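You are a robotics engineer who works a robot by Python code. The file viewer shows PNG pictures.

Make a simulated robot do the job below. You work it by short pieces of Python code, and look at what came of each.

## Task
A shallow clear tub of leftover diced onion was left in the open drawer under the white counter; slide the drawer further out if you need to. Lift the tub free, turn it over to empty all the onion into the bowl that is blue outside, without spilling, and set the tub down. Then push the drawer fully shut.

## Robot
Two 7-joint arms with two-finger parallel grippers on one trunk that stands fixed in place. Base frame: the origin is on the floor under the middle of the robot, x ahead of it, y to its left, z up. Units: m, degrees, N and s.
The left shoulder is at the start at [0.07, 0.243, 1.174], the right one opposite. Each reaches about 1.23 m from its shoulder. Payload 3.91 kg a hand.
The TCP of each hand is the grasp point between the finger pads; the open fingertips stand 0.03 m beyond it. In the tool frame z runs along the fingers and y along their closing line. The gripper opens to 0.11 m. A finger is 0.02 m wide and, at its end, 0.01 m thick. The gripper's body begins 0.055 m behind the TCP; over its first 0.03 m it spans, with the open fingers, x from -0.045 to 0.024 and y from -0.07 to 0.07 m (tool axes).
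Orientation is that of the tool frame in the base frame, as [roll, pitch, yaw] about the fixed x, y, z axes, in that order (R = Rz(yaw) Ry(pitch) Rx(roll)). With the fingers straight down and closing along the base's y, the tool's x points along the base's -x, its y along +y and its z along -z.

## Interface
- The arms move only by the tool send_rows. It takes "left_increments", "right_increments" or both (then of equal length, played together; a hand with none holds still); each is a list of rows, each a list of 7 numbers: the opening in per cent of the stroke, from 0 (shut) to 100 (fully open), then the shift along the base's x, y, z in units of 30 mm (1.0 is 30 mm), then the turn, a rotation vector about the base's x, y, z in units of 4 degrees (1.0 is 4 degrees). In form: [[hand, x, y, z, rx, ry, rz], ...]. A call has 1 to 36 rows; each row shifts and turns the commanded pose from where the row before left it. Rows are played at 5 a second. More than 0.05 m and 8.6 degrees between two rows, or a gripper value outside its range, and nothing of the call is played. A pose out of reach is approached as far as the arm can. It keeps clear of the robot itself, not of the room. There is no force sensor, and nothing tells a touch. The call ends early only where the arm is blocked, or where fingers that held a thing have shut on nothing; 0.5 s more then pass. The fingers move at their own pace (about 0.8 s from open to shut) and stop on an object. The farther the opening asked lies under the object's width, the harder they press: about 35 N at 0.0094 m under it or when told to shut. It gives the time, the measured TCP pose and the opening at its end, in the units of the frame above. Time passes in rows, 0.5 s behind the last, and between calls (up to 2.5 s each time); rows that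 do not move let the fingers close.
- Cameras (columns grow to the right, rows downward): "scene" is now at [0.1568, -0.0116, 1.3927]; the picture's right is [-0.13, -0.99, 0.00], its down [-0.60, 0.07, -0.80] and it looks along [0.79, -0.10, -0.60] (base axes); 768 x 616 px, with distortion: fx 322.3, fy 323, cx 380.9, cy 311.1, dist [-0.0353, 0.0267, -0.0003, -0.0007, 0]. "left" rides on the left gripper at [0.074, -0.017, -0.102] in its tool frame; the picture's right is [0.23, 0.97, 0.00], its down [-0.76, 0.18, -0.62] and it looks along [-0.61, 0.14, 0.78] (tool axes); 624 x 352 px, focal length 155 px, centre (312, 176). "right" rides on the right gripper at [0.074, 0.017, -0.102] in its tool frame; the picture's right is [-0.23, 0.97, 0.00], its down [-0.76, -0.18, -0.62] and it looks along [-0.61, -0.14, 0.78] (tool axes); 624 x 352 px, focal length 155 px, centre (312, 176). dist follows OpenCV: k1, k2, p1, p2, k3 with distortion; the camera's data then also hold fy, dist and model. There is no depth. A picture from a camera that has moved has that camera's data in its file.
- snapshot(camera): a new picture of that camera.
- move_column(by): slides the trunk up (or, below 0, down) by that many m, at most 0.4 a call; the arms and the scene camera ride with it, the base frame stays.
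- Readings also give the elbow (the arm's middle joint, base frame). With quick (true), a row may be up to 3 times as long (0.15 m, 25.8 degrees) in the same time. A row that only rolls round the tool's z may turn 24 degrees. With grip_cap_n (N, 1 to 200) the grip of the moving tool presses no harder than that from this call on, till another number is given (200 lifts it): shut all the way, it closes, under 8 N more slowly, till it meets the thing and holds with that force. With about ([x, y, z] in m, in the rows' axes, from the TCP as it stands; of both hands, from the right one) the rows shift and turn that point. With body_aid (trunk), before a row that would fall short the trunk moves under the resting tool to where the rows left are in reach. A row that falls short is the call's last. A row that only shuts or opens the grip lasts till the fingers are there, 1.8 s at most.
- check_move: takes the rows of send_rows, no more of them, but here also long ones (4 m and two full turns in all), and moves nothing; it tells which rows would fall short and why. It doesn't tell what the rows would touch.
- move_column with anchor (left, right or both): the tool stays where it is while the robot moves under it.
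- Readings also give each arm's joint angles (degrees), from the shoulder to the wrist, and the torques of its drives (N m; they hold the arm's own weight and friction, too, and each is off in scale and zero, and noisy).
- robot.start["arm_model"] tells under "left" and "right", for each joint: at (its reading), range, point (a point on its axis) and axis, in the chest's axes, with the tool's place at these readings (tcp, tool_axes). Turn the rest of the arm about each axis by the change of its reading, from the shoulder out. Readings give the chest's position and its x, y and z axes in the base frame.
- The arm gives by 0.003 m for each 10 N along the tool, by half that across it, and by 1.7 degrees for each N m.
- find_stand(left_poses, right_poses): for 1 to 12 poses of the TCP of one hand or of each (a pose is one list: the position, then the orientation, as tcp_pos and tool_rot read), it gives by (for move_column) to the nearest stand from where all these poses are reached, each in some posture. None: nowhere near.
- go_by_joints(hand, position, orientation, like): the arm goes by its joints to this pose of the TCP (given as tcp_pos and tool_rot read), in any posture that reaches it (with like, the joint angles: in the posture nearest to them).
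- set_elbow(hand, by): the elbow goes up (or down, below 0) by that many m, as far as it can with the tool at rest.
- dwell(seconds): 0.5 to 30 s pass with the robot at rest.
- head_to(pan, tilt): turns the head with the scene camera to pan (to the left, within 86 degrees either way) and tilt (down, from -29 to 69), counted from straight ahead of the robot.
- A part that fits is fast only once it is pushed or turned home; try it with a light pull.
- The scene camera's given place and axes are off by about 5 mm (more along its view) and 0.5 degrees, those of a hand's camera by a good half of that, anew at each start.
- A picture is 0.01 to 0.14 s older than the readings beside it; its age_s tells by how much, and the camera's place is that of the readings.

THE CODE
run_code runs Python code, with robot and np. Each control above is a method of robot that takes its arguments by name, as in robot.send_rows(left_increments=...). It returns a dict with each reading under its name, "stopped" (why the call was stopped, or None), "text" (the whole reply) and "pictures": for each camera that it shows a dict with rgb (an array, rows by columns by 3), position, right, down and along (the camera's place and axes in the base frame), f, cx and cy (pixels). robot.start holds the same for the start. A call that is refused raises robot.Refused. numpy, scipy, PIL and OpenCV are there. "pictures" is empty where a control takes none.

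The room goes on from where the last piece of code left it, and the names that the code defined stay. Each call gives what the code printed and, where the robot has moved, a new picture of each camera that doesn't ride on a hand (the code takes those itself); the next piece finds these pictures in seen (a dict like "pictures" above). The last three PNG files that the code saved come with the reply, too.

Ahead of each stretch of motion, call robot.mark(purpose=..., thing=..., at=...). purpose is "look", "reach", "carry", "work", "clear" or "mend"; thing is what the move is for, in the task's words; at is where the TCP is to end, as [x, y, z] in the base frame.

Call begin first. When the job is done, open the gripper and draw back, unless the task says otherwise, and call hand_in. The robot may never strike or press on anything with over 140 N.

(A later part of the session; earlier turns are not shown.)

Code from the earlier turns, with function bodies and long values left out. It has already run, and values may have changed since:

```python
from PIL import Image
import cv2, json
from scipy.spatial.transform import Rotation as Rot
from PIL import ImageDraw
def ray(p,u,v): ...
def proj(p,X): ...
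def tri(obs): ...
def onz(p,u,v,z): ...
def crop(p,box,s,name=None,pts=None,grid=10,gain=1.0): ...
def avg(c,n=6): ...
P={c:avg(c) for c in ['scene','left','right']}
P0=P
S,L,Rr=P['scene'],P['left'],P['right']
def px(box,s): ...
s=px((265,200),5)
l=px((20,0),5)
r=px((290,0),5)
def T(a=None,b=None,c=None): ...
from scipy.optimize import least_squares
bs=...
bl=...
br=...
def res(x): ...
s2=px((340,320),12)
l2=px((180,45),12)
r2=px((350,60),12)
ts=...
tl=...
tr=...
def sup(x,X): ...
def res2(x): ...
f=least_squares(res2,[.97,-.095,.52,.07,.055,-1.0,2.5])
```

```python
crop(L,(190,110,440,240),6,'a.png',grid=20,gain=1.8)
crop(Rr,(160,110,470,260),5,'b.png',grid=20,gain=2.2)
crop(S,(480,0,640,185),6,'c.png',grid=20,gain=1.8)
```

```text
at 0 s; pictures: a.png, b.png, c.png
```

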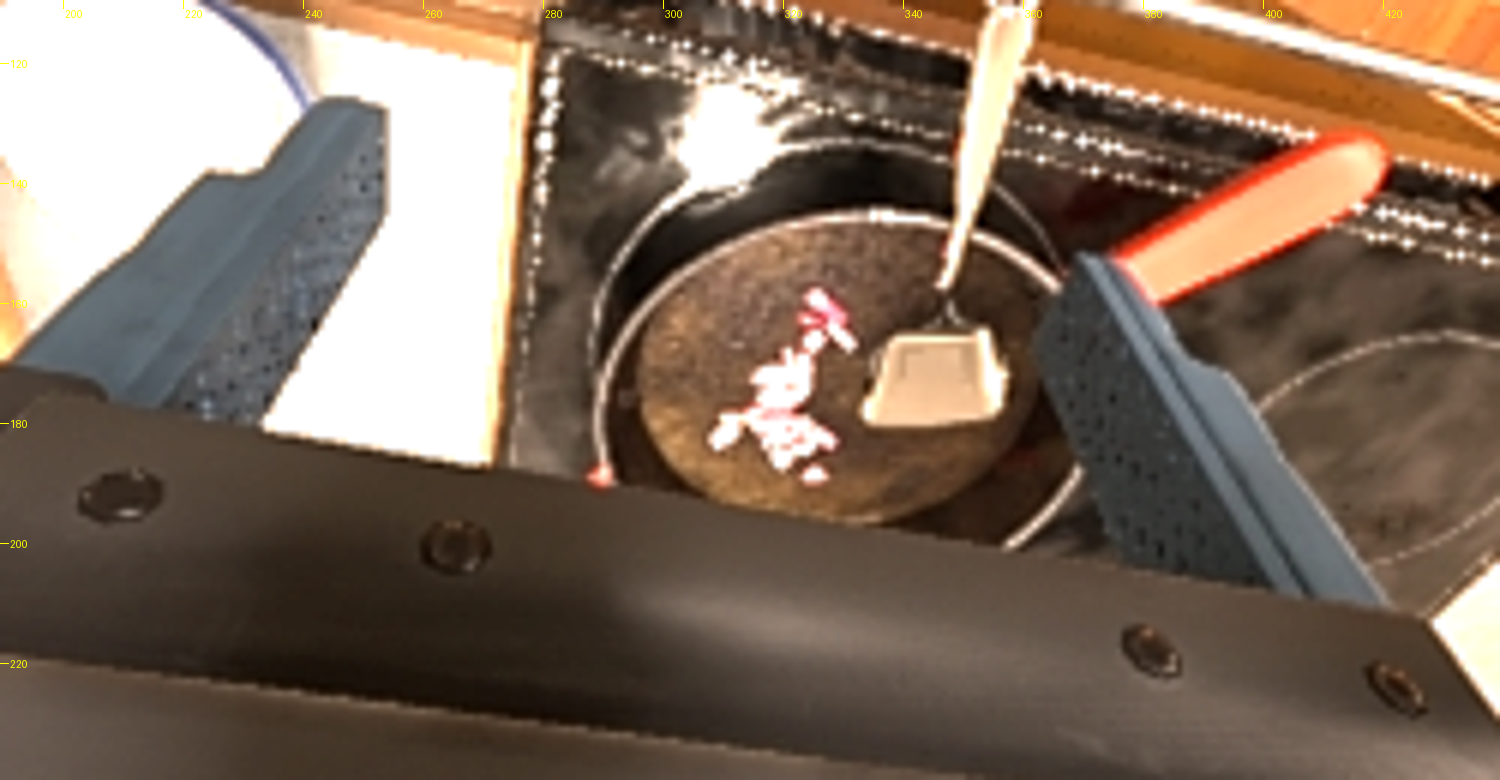

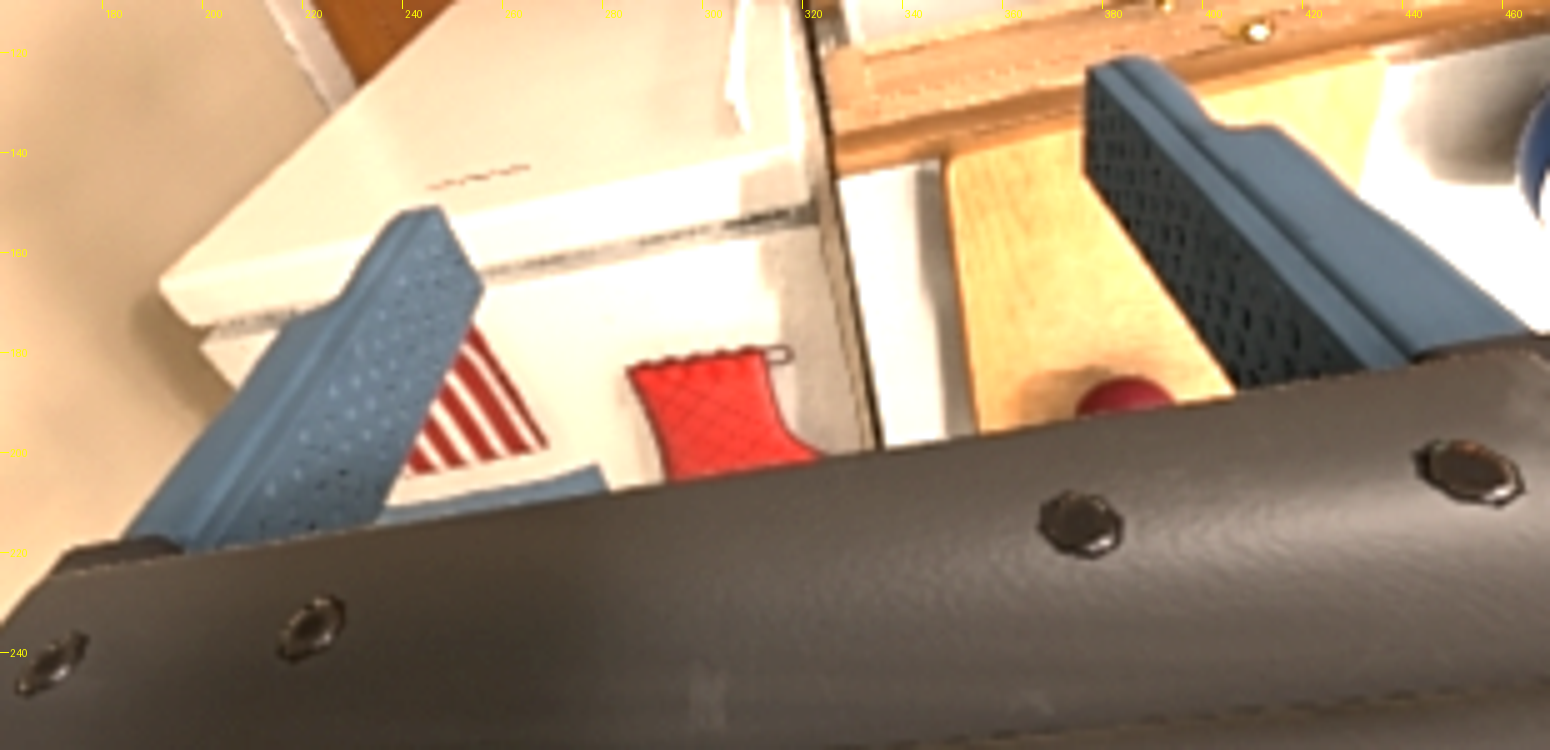

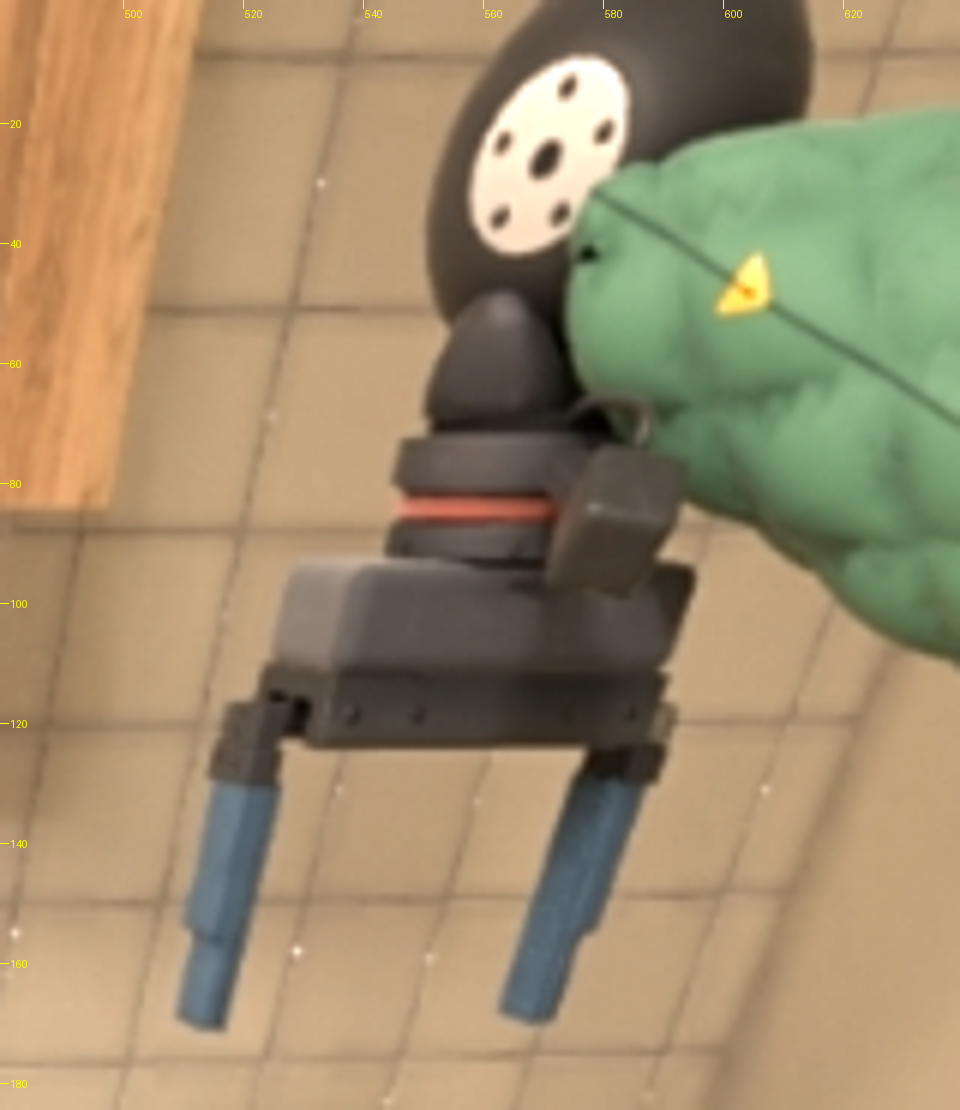

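```python
st=robot.start
def Rm(rpy): return Rot.from_euler('xyz',rpy,degrees=True).as_matrix()
TL=(np.array(st['left_tcp_pos']),Rm(st['left_tool_rot']));TR=(np.array(st['right_tcp_pos']),Rm(st['right_tool_rot']))
def adj(p,e):
    q=dict(p);A=np.stack([p['right'],p['down'],p['along']],1)
    q['position']=p['position']+A@e[:3];B=A@Rot.from_rotvec(e[3:]).as_matrix()
    q['right'],q['down'],q['along']=B.T;return q
l3=px((190,110),6);r3=px((160,110),5);s3=px((480,0),6);s4=px((275,335),6)
pts={'knob2':[(378.7,336.5),(213,85.3),(392.5,104.7)],'knob1':[(378.3,303),(193,92),(409.3,115.7)],
'tab':[(392.5,358),(215,82),(370,105.5)],
'wFL':[s(63,403),l(1276,605),r(1297,503)],'wFR':[s(1047,347),l(101,344),r(190,728)],
'bFR':[s(957,322),l(192,365),r(298,706)],'bBR':[s(808,113),l(550,898),None],'otip':[s(727,82),l(501,837),None],'oc':[s(719,143),l(580,804),None],
'd2BL':[s(160,773),l(1325,520),r(828,452)],'d2BR':[s(955,707),l(655,360),r(176,603)],
'd3TRf':[s4(1313,531),None,r(84,114)],'d3TRb':[s4(1298,505),None,r(88,148)],'d3TLb':[s4(64,642),l(1408,28),None]}
names=list(pts)
X0=np.array([tri([(p,*o) for p,o in zip((S,L,Rr),pts[n]) if o is not None])[0] for n in names])
def ba(x,verbose=False):
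    cs=[adj(p,x[6*i:6*i+6]) for i,p in enumerate((S,L,Rr))]
    o=[]
    for i,(a,b) in enumerate([(.005,.5),(.003,.3),(.003,.3)]):
        o+=list(x[6*i:6*i+3]/np.array([a,a,2*a]))+list(np.degrees(x[6*i+3:6*i+6])/b)
    hw,tz,sx,y1,y2,sz=x[18:24];o+=[(hw-.01)/.001,(tz-.03)/.002]
    bw=x[24:28];tb=x[28:35];X=x[35:].reshape(-1,3)
    g=[]
    for c,(t,Rt),f_,ob in [(cs[1],TL,l3,[(388,109),(388,217),(1078,253),(1034,342),(120,495),(456,547),(1151,651),(1396,689)]),(cs[2],TR,r3,[(439,206),(484,288),(1086,70),(1086,174),(52,663),(312,628),(1081,523),(1469,472)])]:
        Q=np.array([[hw,-.055,tz],[-hw,-.055,tz],[hw,.055,tz],[-hw,.055,tz],[sx,-y2,sz],[sx,-y1,sz],[sx,y1,sz],[sx,y2,sz]])
        g+=list((proj(c,t+Q@Rt.T)-np.array([f_(*q) for q in ob])).ravel()/.7)
    Q=np.array([[sx,y2,sz],[sx,y1,sz],[sx,-y1,sz],[sx,-y2,sz],[0,.06,tz],[0,-.06,tz]])
    g+=list((proj(cs[0],TR[0]+Q@TR[1].T)-np.array([s3(*q) for q in [(350,714),(417,714),(566,714),(631,714),(202,1022),(526,1017)]])).ravel()/.7)
    o+=g
    for n,Xi in zip(names,X):
        for c,ob in zip(cs,pts[n]):
            if ob is not None:o+=list((proj(c,Xi)[0]-ob)/.7)
    for c,pp in zip(cs,(bs,bl,br)):
        for u,v in pp:
            oo,d=ray(c,u,v);Y=oo+d*(bw[2]-oo[2])/d[2];o.append((np.hypot(*(Y[:2]-bw[:2]))-bw[3])/.003)
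    for c,pp in zip(cs,(ts,tl,tr)):
        for u,v in pp:
            oo,d=ray(c,u,v);Y=oo+d*(tb[2]-oo[2])/d[2];o.append(sup(tb,Y)/.003)
    if verbose: print(np.round(g,1))
    return np.array(o)
x0=np.r_[np.zeros(18),.01,.03,.024,.03,.055,-.065,1.03,.044,.975,.075,.973,-.096,.516,.073,.056,-1.07,2.5,X0.ravel()]
F=least_squares(ba,x0,loss='soft_l1',x_scale=0.01)
x=F.x;o=ba(x,True);print('rms',np.sqrt(np.mean(o**2)))
E={c:x[6*i:6*i+6] for i,c in enumerate(['scene','left','right'])}
for c in E:print(c,E[c][:3].round(4),np.degrees(E[c][3:]).round(2))
print(x[18:24].round(4));print('bowl',x[24:28].round(4));print('tub',x[28:35].round(4),np.degrees(x[33]))
for n,Xi in zip(names,x[35:].reshape(-1,3)):print(n,Xi.round(4))
Sa,La,Ra=[adj(P0[c],E[c]) for c in ['scene','left','right']]
```

```text
[ 0.6 -0.3  0.6 -0.1  0.5  0.6 -0.2  0.5 -0.1  0.1 -0.3 -0.2 -0.2  0.
 -0.  -0.2  0.5  0.1  0.5  0.2  0.4 -0.3 -0.7 -0.5 -0.1 -0.2 -0.1 -0.1
 -0.2  0.4  0.1  0.1  0.7  0.4 -0.3  0.3  0.4  0.1 -0.4 -0.  -0.2 -1.
 -0.4 -1.2]
rms 0.5353961907487462
scene [-0.0032 -0.0036 -0.0139] [ 0.17  0.21 -0.29]
left [-0.0018  0.0023  0.0026] [-0.11 -0.01  0.04]
right [0.0004 0.0031 0.0172] [-0.01  0.17 -0.3 ]
[ 0.0091  0.0311  0.0223  0.0251  0.0458 -0.0609]
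bowl [1.032  0.0388 0.9786 0.0744]
tub [ 0.9817 -0.099   0.5123  0.0734  0.0567 -1.0549  2.507 ] -60.4387088323019
knob2 [ 0.9954 -0.1133  0.6526]
knob1 [ 0.9957 -0.1116  0.7964]
tab [ 1.0165 -0.17    0.5192]
wFL [0.9862 0.1885 0.9102]
wFR [ 0.988  -0.4135  0.9079]
bFR [ 0.9798 -0.3474  0.9289]
bBR [ 1.334  -0.3408  0.9288]
otip [ 1.194  -0.2427  1.0089]
oc [ 1.2011 -0.2408  0.9616]
d2BL [1.0164 0.1823 0.5819]
d2BR [ 1.0214 -0.4108  0.5766]
d3TRf [ 0.6584 -0.4129  0.5776]
d3TRb [ 0.6764 -0.414   0.5729]
d3TLb [0.6773 0.1914 0.5703]
at 0 s; pictures: none, as the robot has not moved
```

```python
def xline(obs):
    A=[];b=[]
    for p,(u,v) in obs:
        o,d=ray(p,u,v);n=np.array([d[2],-d[1]]);n/=np.linalg.norm(n);A.append(n);b.append(n@o[1:])
    y=np.linalg.lstsq(np.array(A),np.array(b),rcond=None)[0];return y.round(4),(np.array(A)@y-b).round(4)
print('floor R',xline([(Sa,s4(958,62)),(Sa,s4(1130,520)),(La,l(706,30)),(La,l(797,388))]))
print('floor L',xline([(Sa,s4(228,115)),(Sa,s4(205,620)),(Ra,r(792,10)),(Ra,r(697,478))]))
print('knob3',onz(Sa,*s4(713,735),.509))
print('d3 bottom',onz(Sa,*s4(113,829),.437),onz(Sa,*s4(1257,692),.437))
print('fork',onz(Sa,*s(157,186),.912),onz(Sa,*s(370,168),.912),'board BL',onz(Sa,*s(493,128),.929),onz(Sa,*s(558,360),.929))
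am=st['arm_model']['right']
CH=np.array(st['chest position']);CA=np.array(st['chest axes']).T
def fk(q,ch=CH,ca=CA,full=False):
    R=np.eye(3);t=np.zeros(3);ps=[]
    for i in range(7):
        p=np.array(am['point'][i]);a=np.array(am['axis'][i]);a=a/np.linalg.norm(a)
        ps.append(ch+ca@(R@p+t))
        Ri=Rot.from_rotvec(a*np.radians(q[i]-am['at'][i])).as_matrix()
        t=R@(p-Ri@p)+t;R=R@Ri
    pos=ch+ca@(R@np.array(am['tcp'])+t);Ro=ca@R@np.array(am['tool_axes']).T
    return (pos,Ro,ps) if full else (pos,Ro)
print(fk(am['at']))
lo,hi=np.array(am['range']).T
def ik(p,R,q0,dz=0):
    q0=np.array(q0,float)
    def f(q):
        pp,RR=fk(q,CH+[0,0,dz]);return np.r_[(pp-p)*1000,np.degrees(Rot.from_matrix(RR@R.T).as_rotvec())*3,(q-q0)*0.01]
    s_=least_squares(f,np.clip(q0,lo+3.1,hi-3.1),bounds=(lo+3,hi-3));return s_.x,np.linalg.norm(s_.fun[:6])
def tubR(yaw,th): return Rot.from_euler('ZY',[yaw,th],degrees=True).as_matrix()  # cols: a, b, n
def graspR(phi,dl,up):
    phi,dl=np.radians([phi,dl]);w=np.array([-np.sin(dl),0,np.cos(dl)]);b=np.array([0,1,0.])
    z=-np.cos(phi)*w+np.sin(phi)*b;x=np.cos(phi)*b+np.sin(phi)*w
    if not up:x=-x
    return np.stack([x,np.cross(z,x),z],1)
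TC=np.array([.982,-.099,.513]);BW=np.array([1.032,.039,.9786])
for up in (0,1):
  for dz in (0,-.15):
    G=graspR(45,15,up);g=np.array([-.066,0,0.]);q=am['at']
    print('up',up,'dz',dz)
    Rt=tubR(-60.4,0);p1=TC+Rt@g;R1=Rt@G
    rv=Rot.from_matrix(R1@TR[1].T).as_rotvec()
    for k in np.linspace(.2,1,5): q,e=ik(TR[0]+(p1-TR[0])*k,Rot.from_rotvec(rv*k).as_matrix()@TR[1],q,dz)
    print('grasp',q.round(),round(e,1),fk(q,CH+[0,0,dz],full=True)[2][3].round(2))
    for c,yaw,th in [((.85,-.1,.6),-60,0),((.85,-.05,.8),-65,0),((.87,0,1.05),-70,0)]+[((1.03,.04,1.02),-75,t) for t in (0,45,90,120,150,180)]:
        Rt=tubR(yaw,th);q,e=ik(np.array(c)+Rt@(g-[.072,0,0]),Rt@G,q,dz);ps=fk(q,CH+[0,0,dz],full=True)[2];print(c,th,q.round(),round(e,1),ps[3].round(2),ps[5].round(2))
```

```text
floor R (array([-0.365 ,  0.4739]), array([ 0.    , -0.    ,  0.0002, -0.0002]))
floor L (array([0.1433, 0.4652]), array([ 0.0017, -0.0016, -0.0022,  0.0021]))
knob3 [ 0.6292 -0.1118  0.509 ]
d3 bottom [0.6553 0.1863 0.437 ] [ 0.6549 -0.4125  0.437 ]
fork [1.2867 0.1592 0.912 ] [1.3015 0.0031 0.912 ] board BL [ 1.327  -0.0921  0.929 ] [ 0.9704 -0.1011  0.929 ]
(array([ 0.79486311, -0.42704441,  1.28348034]), array([[-9.9990176e-01,  8.9478000e-04,  9.3000000e-03],
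       [ 8.9800000e-04,  9.9999981e-01, -6.0390000e-04],
       [-9.3001700e-03, -6.0716000e-04, -9.9990185e-01]]))
up 0 dz 0
grasp [  60.   19. -101.   62. -161.   31. -126.] 3.6 [ 0.52 -0.38  0.91]
(0.85, -0.1, 0.6) 0 [  89.   10. -141.   94. -161.   48.  -78.] 13.2 [ 0.61 -0.31  1.13] [ 0.65 -0.01  0.74]
(0.85, -0.05, 0.8) 0 [ 104.    9. -135.  104. -147.   53.  -81.] 0.0 [ 0.6  -0.31  1.28] [0.66 0.05 0.93]
(0.87, 0, 1.05) 0 [ 120.    9. -124.  102. -119.   56.  -98.] 0.0 [ 0.55 -0.3   1.42] [0.68 0.12 1.18]
(1.03, 0.04, 1.02) 0 [ 109.    0. -123.   71. -112.   52. -114.] 0.0 [ 0.59 -0.21  1.33] [0.86 0.17 1.15]
(1.03, 0.04, 1.02) 45 [ 104.   16. -106.   75.  -96.   33. -113.] 0.0 [ 0.59 -0.36  1.29] [0.89 0.03 1.23]
(1.03, 0.04, 1.02) 90 [  81.   26.  -73.   75.  -70.   25. -132.] 0.0 [ 0.57 -0.45  1.11] [ 0.93 -0.12  1.19]
(1.03, 0.04, 1.02) 120 [  62.   22.  -46.   72.  -52.   27. -147.] 0.0 [ 0.53 -0.42  0.96] [ 0.95 -0.19  1.1 ]
(1.03, 0.04, 1.02) 150 [  49.   11.  -24.   68.  -39.   31. -155.] 0.0 [ 0.5  -0.33  0.85] [ 0.96 -0.2   0.99]
(1.03, 0.04, 1.02) 180 [  42.   -2.   -7.   64.  -27.   34. -159.] 0.0 [ 0.46 -0.22  0.79] [ 0.94 -0.16  0.89]
up 0 dz -0.15
grasp [  62.   26.  -88.   78. -155.   44. -138.] 0.0 [ 0.51 -0.45  0.79]
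(0.85, -0.1, 0.6) 0 [  64.   31.  -91.  106. -161.   64. -125.] 0.0 [ 0.5  -0.49  0.81] [ 0.65 -0.02  0.73]
(0.85, -0.05, 0.8) 0 [  76.   25.  -84.  110. -147.   80. -126.] 0.0 [ 0.56 -0.44  0.9 ] [0.66 0.05 0.93]
(0.87, 0, 1.05) 0 [  91.   16.  -74.  100. -132.   93. -130.] 0.0 [ 0.6  -0.36  1.04] [0.68 0.12 1.18]
(1.03, 0.04, 1.02) 0 [  91.    5.  -76.   69. -136.   81. -138.] 0.0 [ 0.61 -0.25  1.04] [0.86 0.17 1.15]
(1.03, 0.04, 1.02) 45 [  85.   10.  -55.   70. -119.   69. -129.] 0.0 [ 0.61 -0.3   1.  ] [0.89 0.03 1.23]
(1.03, 0.04, 1.02) 90 [  73.   12.  -34.   71. -102.   54. -123.] 0.0 [ 0.59 -0.33  0.9 ] [ 0.93 -0.12  1.19]
(1.03, 0.04, 1.02) 120 [  63.    9.  -20.   72.  -91.   44. -122.] 0.0 [ 0.56 -0.32  0.81] [ 0.95 -0.19  1.1 ]
(1.03, 0.04, 1.02) 150 [  54.    1.   -6.   72.  -79.   37. -125.] 0.0 [ 0.53 -0.25  0.74] [ 0.96 -0.2   0.99]
(1.03, 0.04, 1.02) 180 [  48.  -12.    8.   71.  -67.   31. -129.] 0.0 [ 0.49 -0.14  0.69] [ 0.94 -0.16  0.89]
up 1 dz 0
grasp [  60.   19. -100.   62. -161.   31.   54.] 3.6 [ 0.52 -0.38  0.91]
(0.85, -0.1, 0.6) 0 [  89.   10. -141.   94. -161.   48.  102.] 13.2 [ 0.61 -0.31  1.13] [ 0.65 -0.01  0.74]
(0.85, -0.05, 0.8) 0 [ 104.   10. -135.  104. -147.   53.   99.] 0.0 [ 0.6  -0.31  1.28] [0.66 0.05 0.93]
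(0.87, 0, 1.05) 0 [ 120.    9. -124.  102. -119.   56.   82.] 0.0 [ 0.55 -0.3   1.42] [0.68 0.12 1.18]
(1.03, 0.04, 1.02) 0 [ 109.    0. -123.   71. -112.   52.   66.] 0.0 [ 0.59 -0.21  1.33] [0.86 0.17 1.15]
(1.03, 0.04, 1.02) 45 [ 104.   16. -106.   75.  -96.   33.   67.] 0.0 [ 0.59 -0.36  1.29] [0.89 0.03 1.23]
(1.03, 0.04, 1.02) 90 [ 81.  26. -73.  75. -70.  25.  48.] 0.0 [ 0.57 -0.45  1.11] [ 0.93 -0.12  1.19]
(1.03, 0.04, 1.02) 120 [ 62.  22. -46.  72. -52.  27.  33.] 0.0 [ 0.53 -0.42  0.96] [ 0.95 -0.19  1.1 ]
(1.03, 0.04, 1.02) 150 [ 49.  11. -24.  68. -39.  31.  25.] 0.0 [ 0.5  -0.33  0.85] [ 0.96 -0.2   0.99]
(1.03, 0.04, 1.02) 180 [ 42.  -2.  -7.  64. -27.  34.  21.] 0.0 [ 0.46 -0.22  0.79] [ 0.94 -0.16  0.89]
up 1 dz -0.15
grasp [  46.   22.  -62.   78. -160.   50.   22.] 0.0 [ 0.45 -0.42  0.68]
(0.85, -0.1, 0.6) 0 [  64.   31.  -91.  106. -161.   64.   55.] 0.0 [ 0.5  -0.49  0.81] [ 0.65 -0.02  0.73]
(0.85, -0.05, 0.8) 0 [  76.   25.  -84.  110. -147.   80.   54.] 0.0 [ 0.56 -0.44  0.9 ] [0.66 0.05 0.93]
(0.87, 0, 1.05) 0 [  91.   16.  -74.  100. -132.   93.   50.] 0.0 [ 0.6  -0.36  1.04] [0.68 0.12 1.18]
(1.03, 0.04, 1.02) 0 [  91.    5.  -76.   69. -136.   81.   42.] 0.0 [ 0.61 -0.25  1.04] [0.86 0.17 1.15]
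(1.03, 0.04, 1.02) 45 [  85.    9.  -55.   70. -119.   69.   51.] 0.0 [ 0.61 -0.3   1.  ] [0.89 0.03 1.23]
(1.03, 0.04, 1.02) 90 [  73.   12.  -34.   71. -102.   54.   57.] 0.0 [ 0.59 -0.33  0.9 ] [ 0.93 -0.12  1.19]
(1.03, 0.04, 1.02) 120 [ 63.   9. -20.  72. -91.  44.  58.] 0.0 [ 0.56 -0.31  0.81] [ 0.95 -0.19  1.1 ]
(1.03, 0.04, 1.02) 150 [ 54.   1.  -6.  72. -79.  37.  55.] 0.0 [ 0.53 -0.25  0.74] [ 0.96 -0.2   0.99]
(1.03, 0.04, 1.02) 180 [ 48. -12.   8.  71. -67.  31.  51.] 0.0 [ 0.49 -0.14  0.69] [ 0.95 -0.16  0.89]
at 0 s; pictures: none, as the robot has not moved
```

```python
from scipy.spatial.transform import RotationSpline, Slerp
from scipy.interpolate import CubicSpline, PchipInterpolator
def boxpts(a,b,st_=.01):
    g=[np.linspace(a[i],b[i],max(2,int((b[i]-a[i])/st_)+1)) for i in range(3)]
    return np.array(np.meshgrid(*g)).reshape(3,-1).T
def sph(c,r_,n=150):
    i=np.arange(n)+.5;ph=np.arccos(1-2*i/n);t=np.pi*(1+5**.5)*i
    return np.array(c)+r_*np.stack([np.cos(t)*np.sin(ph),np.sin(t)*np.sin(ph),np.cos(ph)],1)
BODY=np.vstack([boxpts((-.045,-.07,-.105),(.03,.07,-.055)),sph((.078,.017,-.108),.028),sph((0,0,-.13),.035),sph((0,0,-.19),.055)])
def fingers(w): return np.vstack([boxpts((-.01,w/2,-.055),(.01,w/2+.012,.031),.005),boxpts((-.01,-w/2-.012,-.055),(.01,-w/2,.031),.005)])
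def dbox(X,a,b):
    d=np.maximum(np.array(a)-X,X-np.array(b));return (np.linalg.norm(np.maximum(d,0),axis=1)+np.minimum(d.max(1),0)).min()
from scipy.spatial import cKDTree
bowlpts=np.array([[BW[0]+rr*np.cos(t),BW[1]+rr*np.sin(t),zz] for zz in np.linspace(.915,BW[2],20) for rr in [.0744*np.sqrt(1-((BW[2]-zz)/.072)**1.6)] for t in np.linspace(0,2*np.pi,100)])
BT=cKDTree(bowlpts)
def clear(X,dx=0):
    d={'fronts':dbox(X,(1.017,-.415,.578),(1.6,.19,.87)),'counter':dbox(X,(.972,-.42,.865),(1.6,.2,.909)),'board':dbox(X,(.968,-.35,.9),(1.335,-.095,.929)),
    'k2':np.linalg.norm(X-[.995,-.113,.653],axis=1).min()-.016,'k1':np.linalg.norm(X-[.995,-.113,.796],axis=1).min()-.016,
    'floor':dbox(X,(.67+dx,-.38,.44),(1.2,.16,.473)),'dfront':dbox(X,(.656+dx,-.415,.435),(.677+dx,.19,.577)),'bowl':BT.query(X)[0].min(),'onion':np.linalg.norm(X-[1.2,-.241,.962],axis=1).min()-.045}
    return {k:round(float(v),3) for k,v in sorted(d.items(),key=lambda kv:kv[1])[:3]}
CMD=[TR[0].copy(),TR[1].copy()]
def rows_from(poses,grips,start=None):
    p,R=start or CMD;rows=[]
    if np.isscalar(grips):grips=[grips]*len(poses)
    for (p2,R2),g in zip(poses,grips):
        rows.append([float(g)]+list(map(float,(p2-p)/.03))+list(map(float,np.degrees(Rot.from_matrix(R2@R.T).as_rotvec())/4)));p,R=p2,R2
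    return rows
def ease(n,a=.25):
    t=(np.arange(n)+.5)/n;v=np.minimum(1,np.minimum(t,1-t)/a);return np.cumsum(v)/v.sum()
def path(wps,n,a=.25,start=None):
    wps=[tuple(start or CMD)]+list(wps);ps=np.array([w[0] for w in wps]);Rs=Rot.from_matrix([w[1] for w in wps])
    d=np.hypot(np.linalg.norm(np.diff(ps,axis=0),axis=1),.2*(Rs[1:]*Rs[:-1].inv()).magnitude());u=np.r_[0,np.cumsum(d)]/d.sum();u[-1]=1
    k=np.clip(ease(n,a),0,1);rv=(Rs*Rs[0].inv()).as_rotvec()
    return list(zip(PchipInterpolator(u,ps)(k),(Rot.from_rotvec(PchipInterpolator(u,rv)(k))*Rs[0]).as_matrix()))
for phi,dl in [(30,15),(35,15),(35,20),(40,15)]:
    G=graspR(phi,dl,0);Rt=tubR(-60.4,0);R1=Rt@G
    p1=TC+Rt@np.array([-.067,-.003,0.])-R1[:,2]*.007
    print(phi,dl,p1.round(3),clear(p1+BODY@R1.T))
    ps=path([(p1-.12*R1[:,2],R1),(p1,R1)],30)
    print(robot.check_move(right_increments=rows_from(ps,50))['text'])
    q=am['at']
    for p,R in ps[::5]+[ps[-1]]:q,e=ik(p,R,q)
    print(q.round(),e)
crop(S,(60,60,320,330),4,'a.png',grid=20,gain=1.8)
```

```text
30 15 [ 0.942 -0.043  0.519] {'k2': 0.036, 'fronts': 0.04, 'floor': 0.059}
every row is in reach
[  62.   17.  -99.   61. -142.   43. -142.] 0.0005759212857763034
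35 15 [ 0.942 -0.043  0.519] {'k2': 0.039, 'fronts': 0.046, 'floor': 0.054}
every row is in reach
[  60.   18.  -98.   63. -149.   40. -138.] 0.0005746142011770575
35 20 [ 0.942 -0.043  0.518] {'k2': 0.046, 'floor': 0.048, 'fronts': 0.05}
every row is in reach
[  61.   18. -100.   63. -153.   42. -135.] 0.0005141711102404938
40 15 [ 0.942 -0.043  0.518] {'k2': 0.043, 'floor': 0.044, 'fronts': 0.052}
every row is in reach
[  58.   20.  -96.   64. -156.   36. -134.] 0.0005524349046226929
at 0 s; pictures: scene, a.png
```

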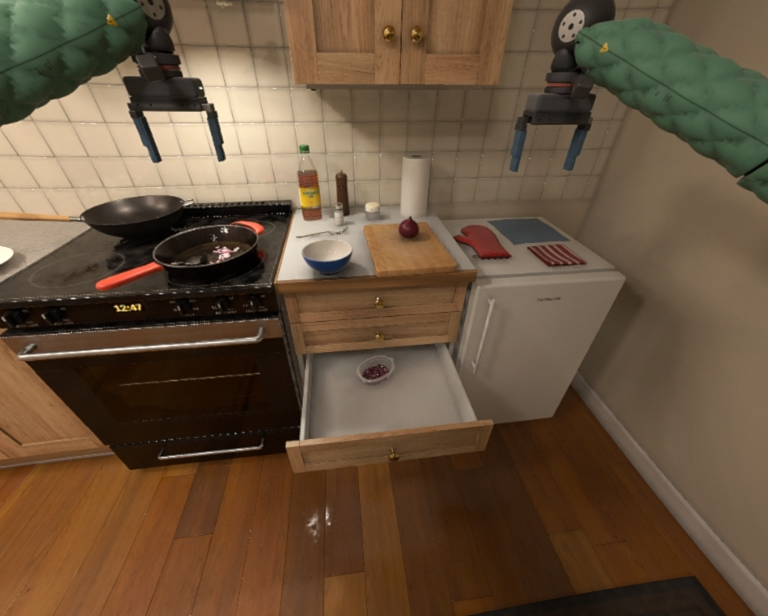

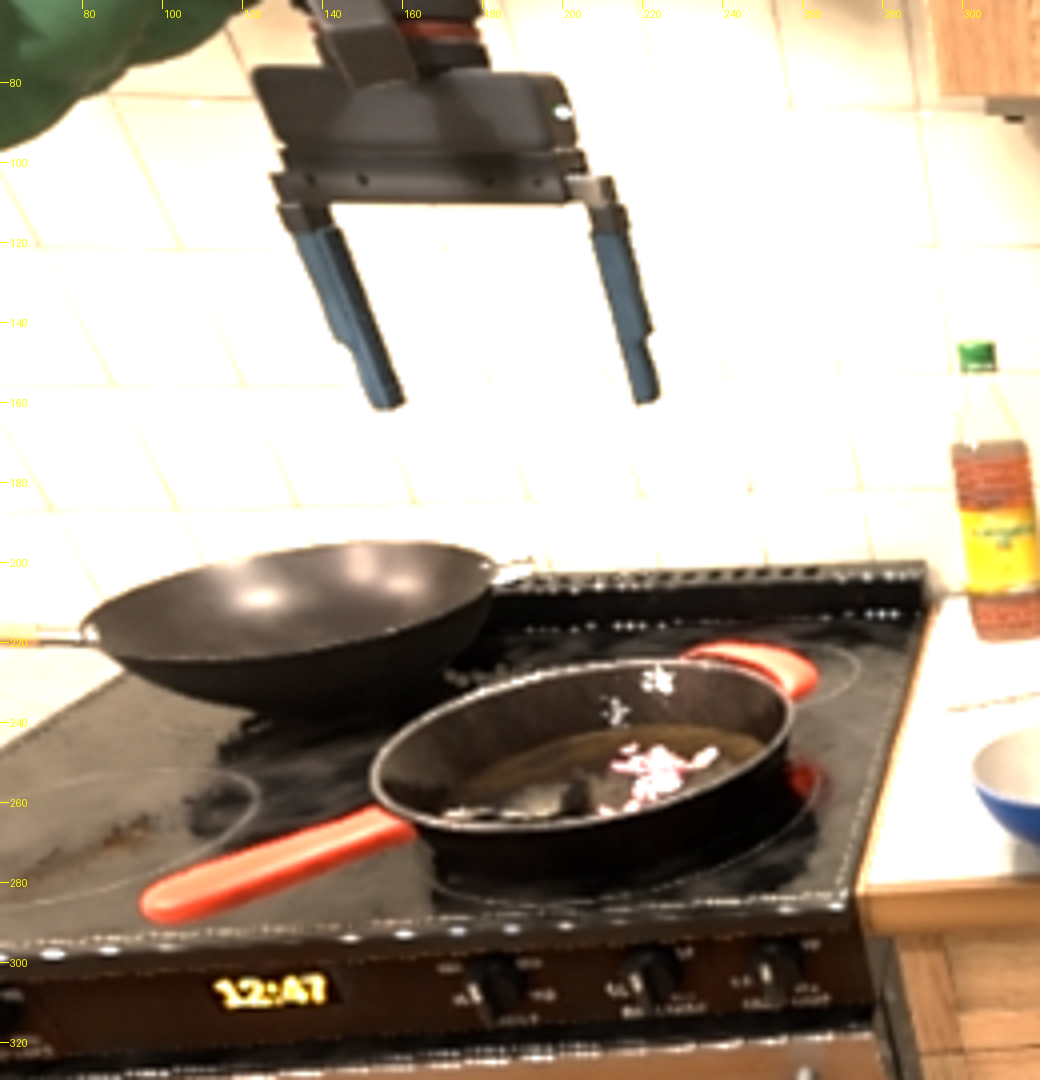

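```python
G=graspR(35,15,0);Rt=tubR(-60.4,0);R1=Rt@G
p1=TC+Rt@np.array([-.067,-.003,0.])-R1[:,2]*.007
def go(ps,g,**k):
    global last
    rows=rows_from(ps,g)
    last=robot.send_rows(right_increments=rows,**k)
    if last['stopped'] is None: CMD[0],CMD[1]=ps[-1][0].copy(),ps[-1][1].copy()
    print({k:v for k,v in last.items() if k.startswith('right') or k in('stopped','clock','chest position')})
    print('cmd',CMD[0].round(4),'err',(np.array(last['right_tcp_pos'])-CMD[0]).round(4),np.degrees(Rot.from_matrix(Rm(last['right_tool_rot'])@CMD[1].T).as_rotvec()).round(2))
    return last
pre=p1-.11*R1[:,2]
ps=path([(pre,R1)],24)
rows=np.array(rows_from(ps,45));print(np.linalg.norm(rows[:,1:4],axis=1).max()*.03,np.linalg.norm(rows[:,4:],axis=1).max()*4)
m=min(min(clear(p+np.vstack([BODY,fingers(.11)])@R.T).values()) for p,R in ps);print(m)
assert m>.04
robot.mark(purpose='reach',thing='tub of diced onion',at=list(map(float,p1)))
go(ps,list(np.linspace(96,45,12))+[45]*12)
def cam(c,n=4): return adj(avg(c,n),E[c])
H1=cam('right');S1=cam('scene')
def rim(c,Rt,a=.072,b=.055,n=2.5,N=40,z=0):
    t=np.linspace(0,2*np.pi,N,endpoint=False)
    return c+np.stack([a*np.sign(np.cos(t))*abs(np.cos(t))**(2/n),b*np.sign(np.sin(t))*abs(np.sin(t))**(2/n),z+0*t],1)@Rt.T
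crop(H1,(0,0,624,352),2,'a.png',grid=50,gain=1.3)
crop(H1,(190,60,390,220),7,'b.png',grid=20,gain=1.4,pts=rim(TC,Rt))
```

```text
0.042805873454505726 2.8135779707990403
0.054
{'stopped': None, 'clock': 6.0, 'right_tcp_pos': [0.874, -0.0545, 0.605], 'right_tool_rot': [-161.8, 33.6, -140.2], 'right_width': 0.0497, 'right_joint angles': [65.6, 28.6, -99.9, 86.1, -151.8, 51.1, -129.3], 'right_joint torques': [59.48, 3.22, 15.36, 4.59, -0.7, -0.28, -0.51], 'right_elbow': [0.5144, -0.4676, 0.9637], "right joints allow a turn about the tool's z of": [330.0, -80.0], 'chest position': [0.0119, 0.0016, 1.173]}
cmd [ 0.8757 -0.0538  0.6056] err [-0.0017 -0.0007 -0.0006] [-0.08 -0.01 -0.12]
at 6 s; pictures: scene, a.png, b.png
```

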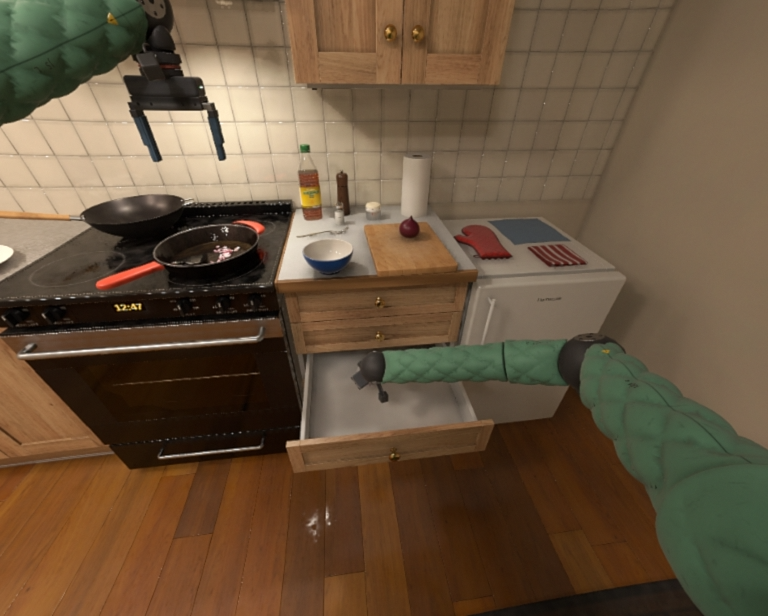

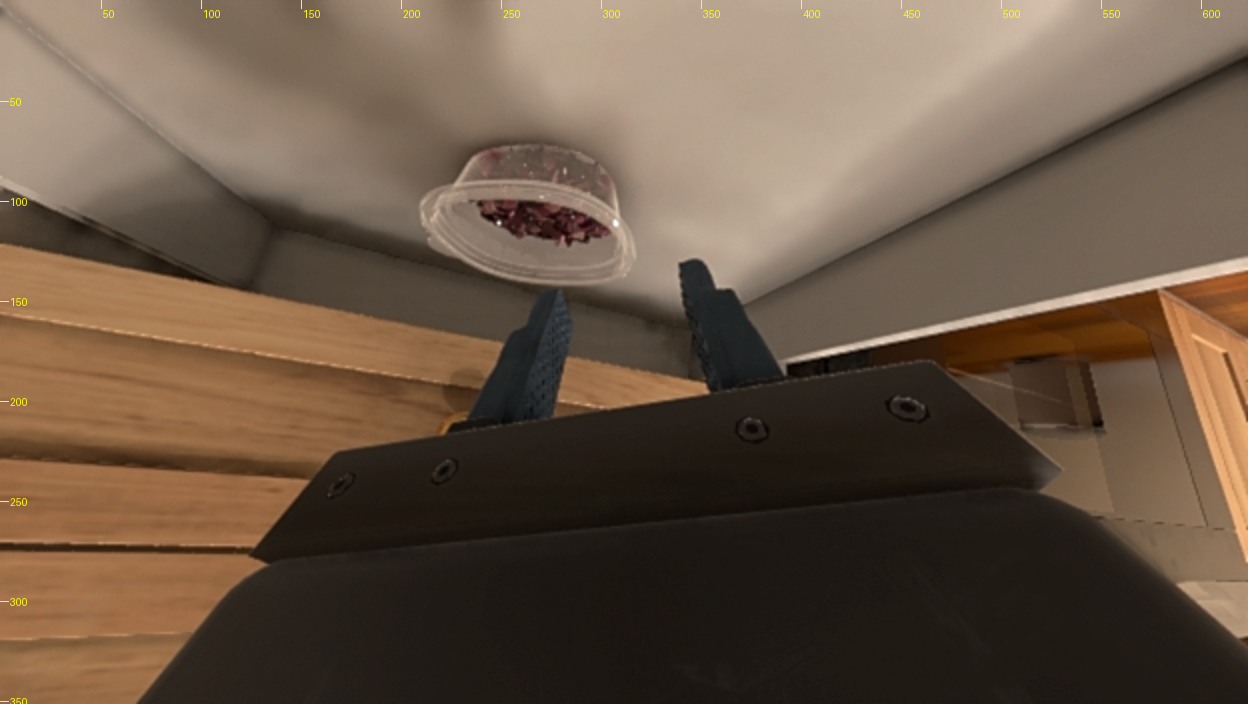

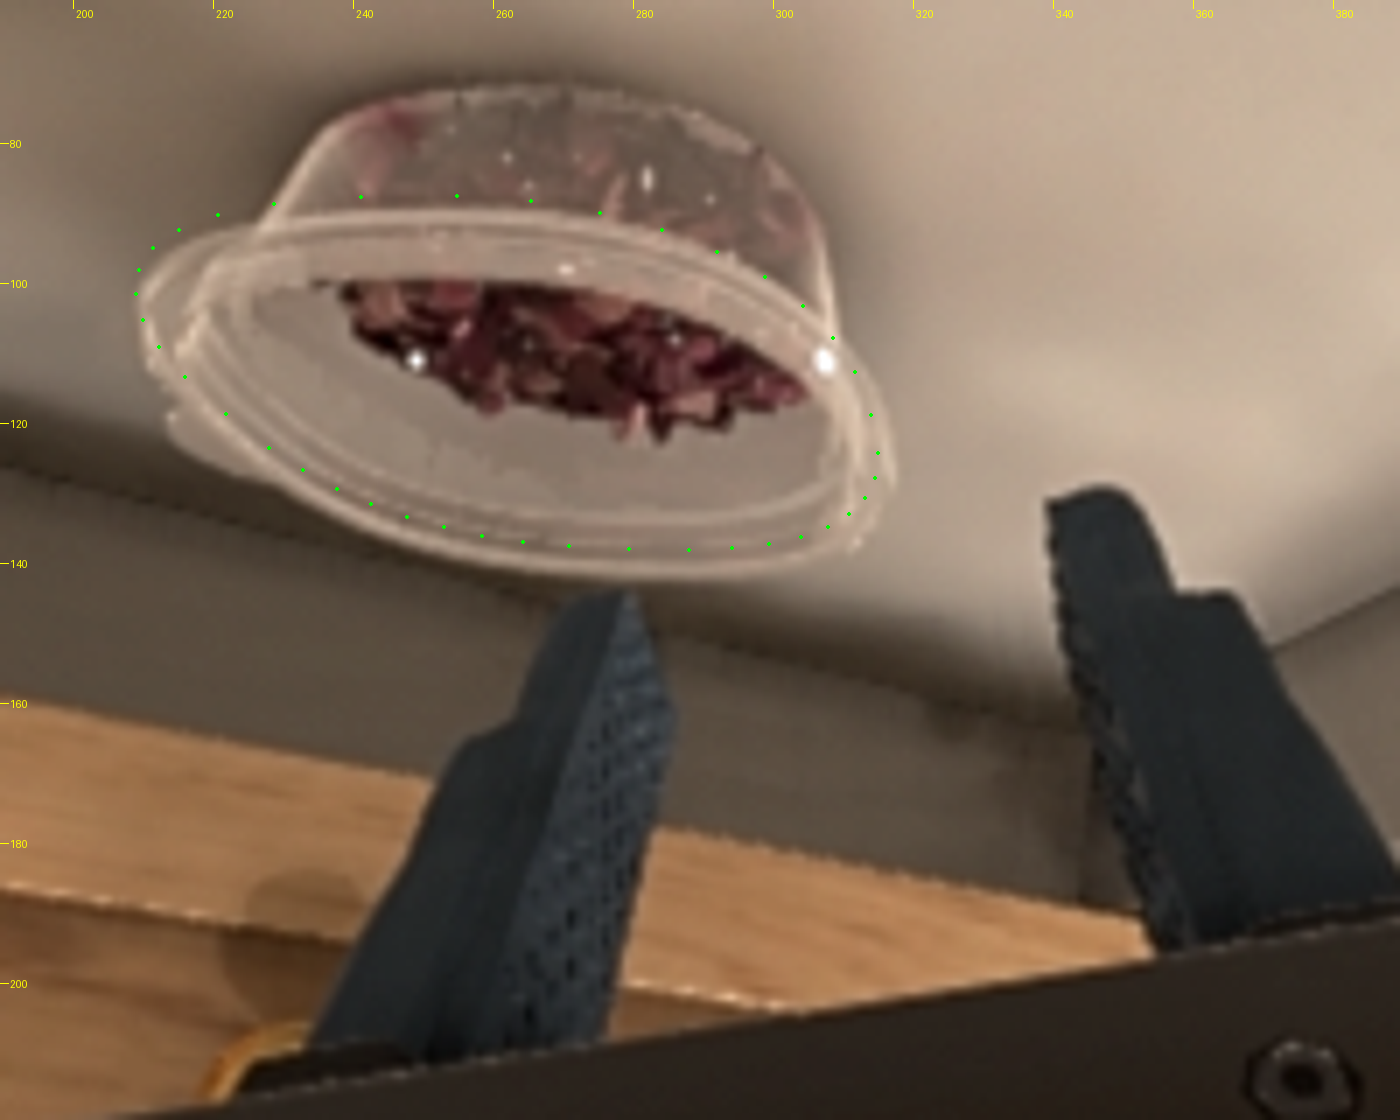

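```python
def virt(p,tgt,f=1400,W=1400,H=900,up=(0,0,1)):
    al=np.array(tgt)-p['position'];al/=np.linalg.norm(al);ri=np.cross(al,up);ri/=np.linalg.norm(ri);dn=np.cross(al,ri)
    u,v=np.meshgrid(np.arange(W),np.arange(H));D=((u-W/2)/f)[...,None]*ri+((v-H/2)/f)[...,None]*dn+al
    uv=proj(p,p['position']+D.reshape(-1,3)).reshape(H,W,2).astype(np.float32)
    return dict(rgb=cv2.remap(p['rgb'],uv[...,0],uv[...,1],cv2.INTER_LANCZOS4),position=p['position'],right=ri,down=dn,along=al,f=f,cx=W/2,cy=H/2)
V1=virt(H1,TC-[0,0,.012],f=1900)
crop(V1,(0,0,1400,900),1,'a.png',grid=100,gain=1.5)
c0=np.r_[TC[:2],0]
crop(V1,(0,0,1400,900),1,'b.png',grid=100,gain=1.5,pts=np.vstack([rim(c0,Rt,z=.517,N=100),rim(c0,Rt,.067,.05,z=.523,N=100),rim(c0,Rt,.055,.039,z=.474,N=100)]))
print(H1['position'])
```

```text
[ 0.77038606 -0.08224389  0.63778824]
at 6 s; pictures: a.png, b.png
```

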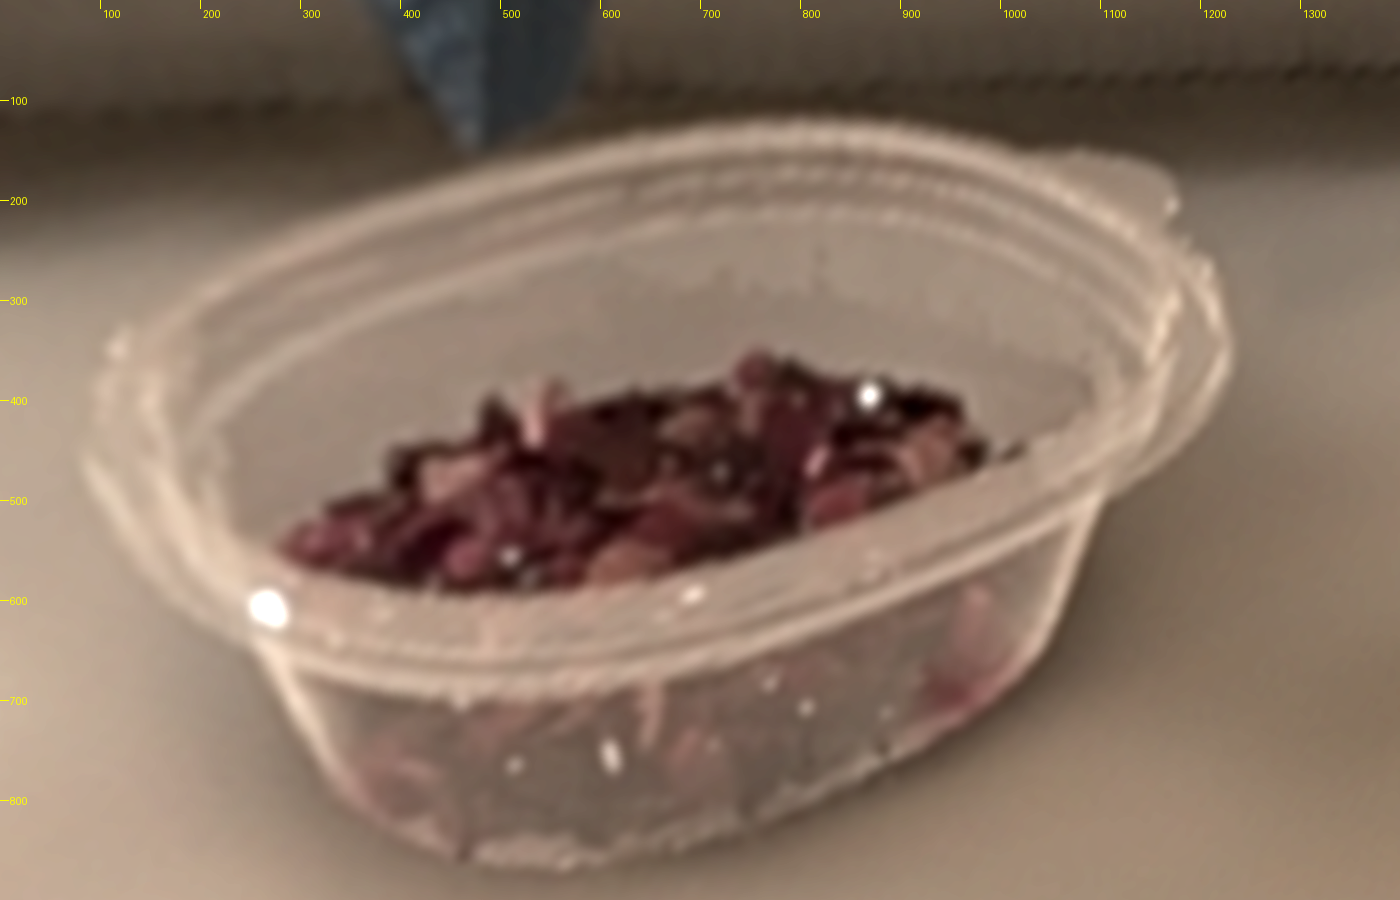

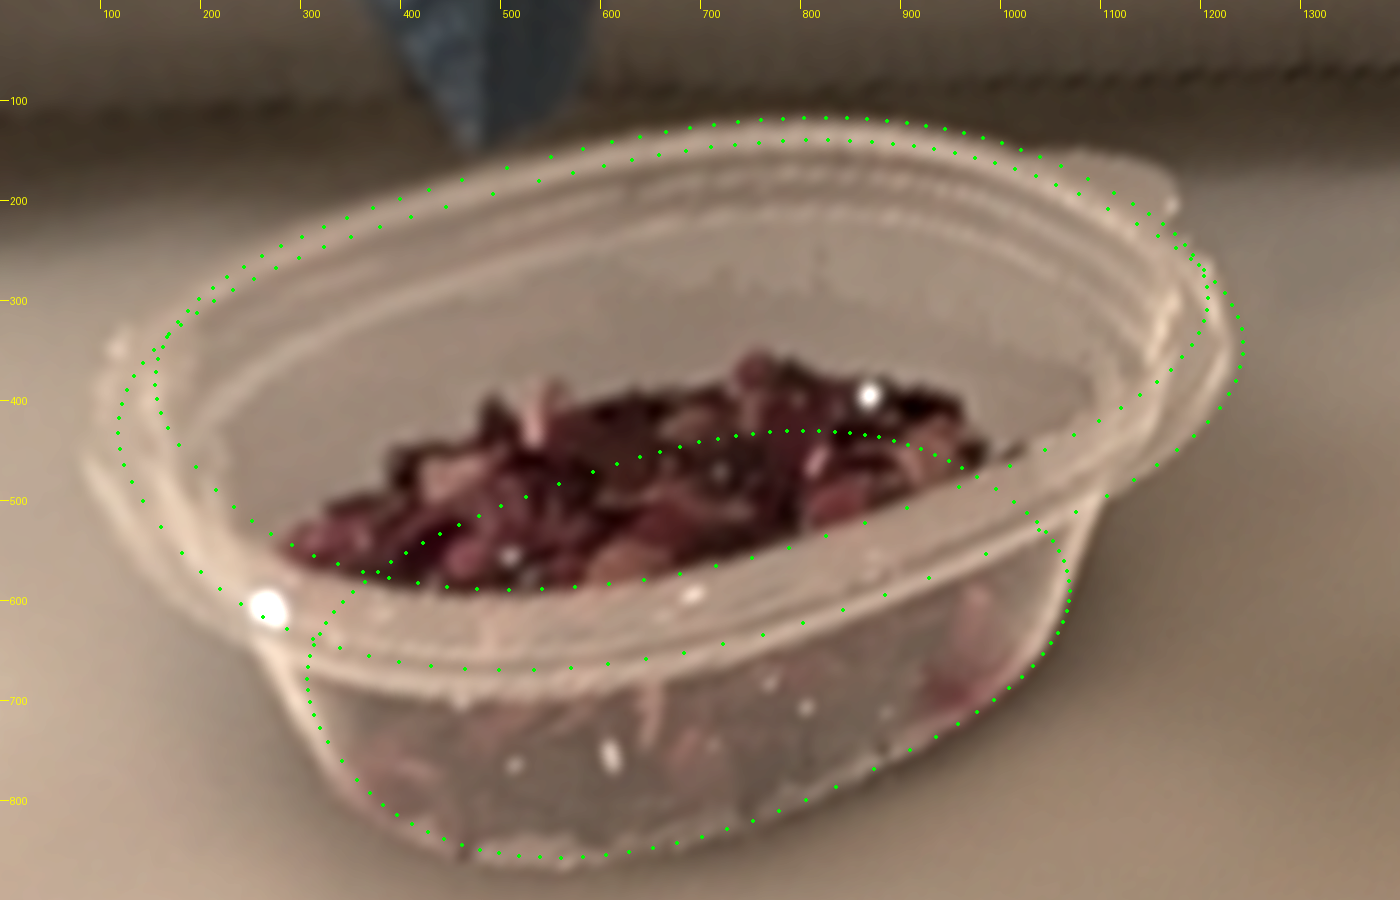

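```python
TC=np.array([.9815,-.0968,.513])
p1=TC+Rt@np.array([-.067,0,0.])-R1[:,2]*.012
print(p1,clear(p1+BODY@R1.T),clear(p1+fingers(.044)@R1.T))
robot.mark(purpose='reach',thing='tub of diced onion',at=list(map(float,p1)))
go(path([(p1+[.001,.0005,.0005],R1)],8,a=.4),40)
H2=cam('right')
c0=np.r_[TC[:2],0]
def tubpts(c,Rt,N=60): return np.vstack([rim(c,Rt,.0735,.056,z=.001,N=N),rim(c,Rt,.067,.05,z=.009,N=N),rim(c,Rt,.055,.039,z=-.04,N=N)])
V2=virt(H2,TC+[-.015,.025,0],f=950)
crop(V2,(0,0,1400,900),1,'a.png',grid=100,gain=1.5,pts=tubpts(TC,Rt))
crop(H2,(0,0,624,352),2,'b.png',grid=50,gain=1.3)
L2=cam('left');crop(L2,(180,30,280,115),10,'c.png',gain=1.3)
```

```text
[ 0.94116457 -0.03973148  0.52249488] {'k2': 0.04, 'fronts': 0.047, 'floor': 0.058} {'floor': 0.011, 'fronts': 0.067, 'k2': 0.091}
{'stopped': None, 'clock': 8.0, 'right_tcp_pos': [0.9395, -0.0395, 0.5237], 'right_tool_rot': [-161.8, 33.5, -140.0], 'right_width': 0.044, 'right_joint angles': [62.6, 19.6, -100.8, 66.3, -149.2, 40.8, -133.8], 'right_joint torques': [61.54, 1.74, 13.14, 2.73, -0.74, -0.76, -0.44], 'right_elbow': [0.5308, -0.3885, 0.9263], "right joints allow a turn about the tool's z of": [340.0, -80.0], 'chest position': [0.0135, 0.003, 1.1721]}
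cmd [ 0.9422 -0.0392  0.523 ] err [-0.0027 -0.0003  0.0007] [-0.15  0.06  0.08]
at 8 s; pictures: scene, a.png, b.png, c.png
```

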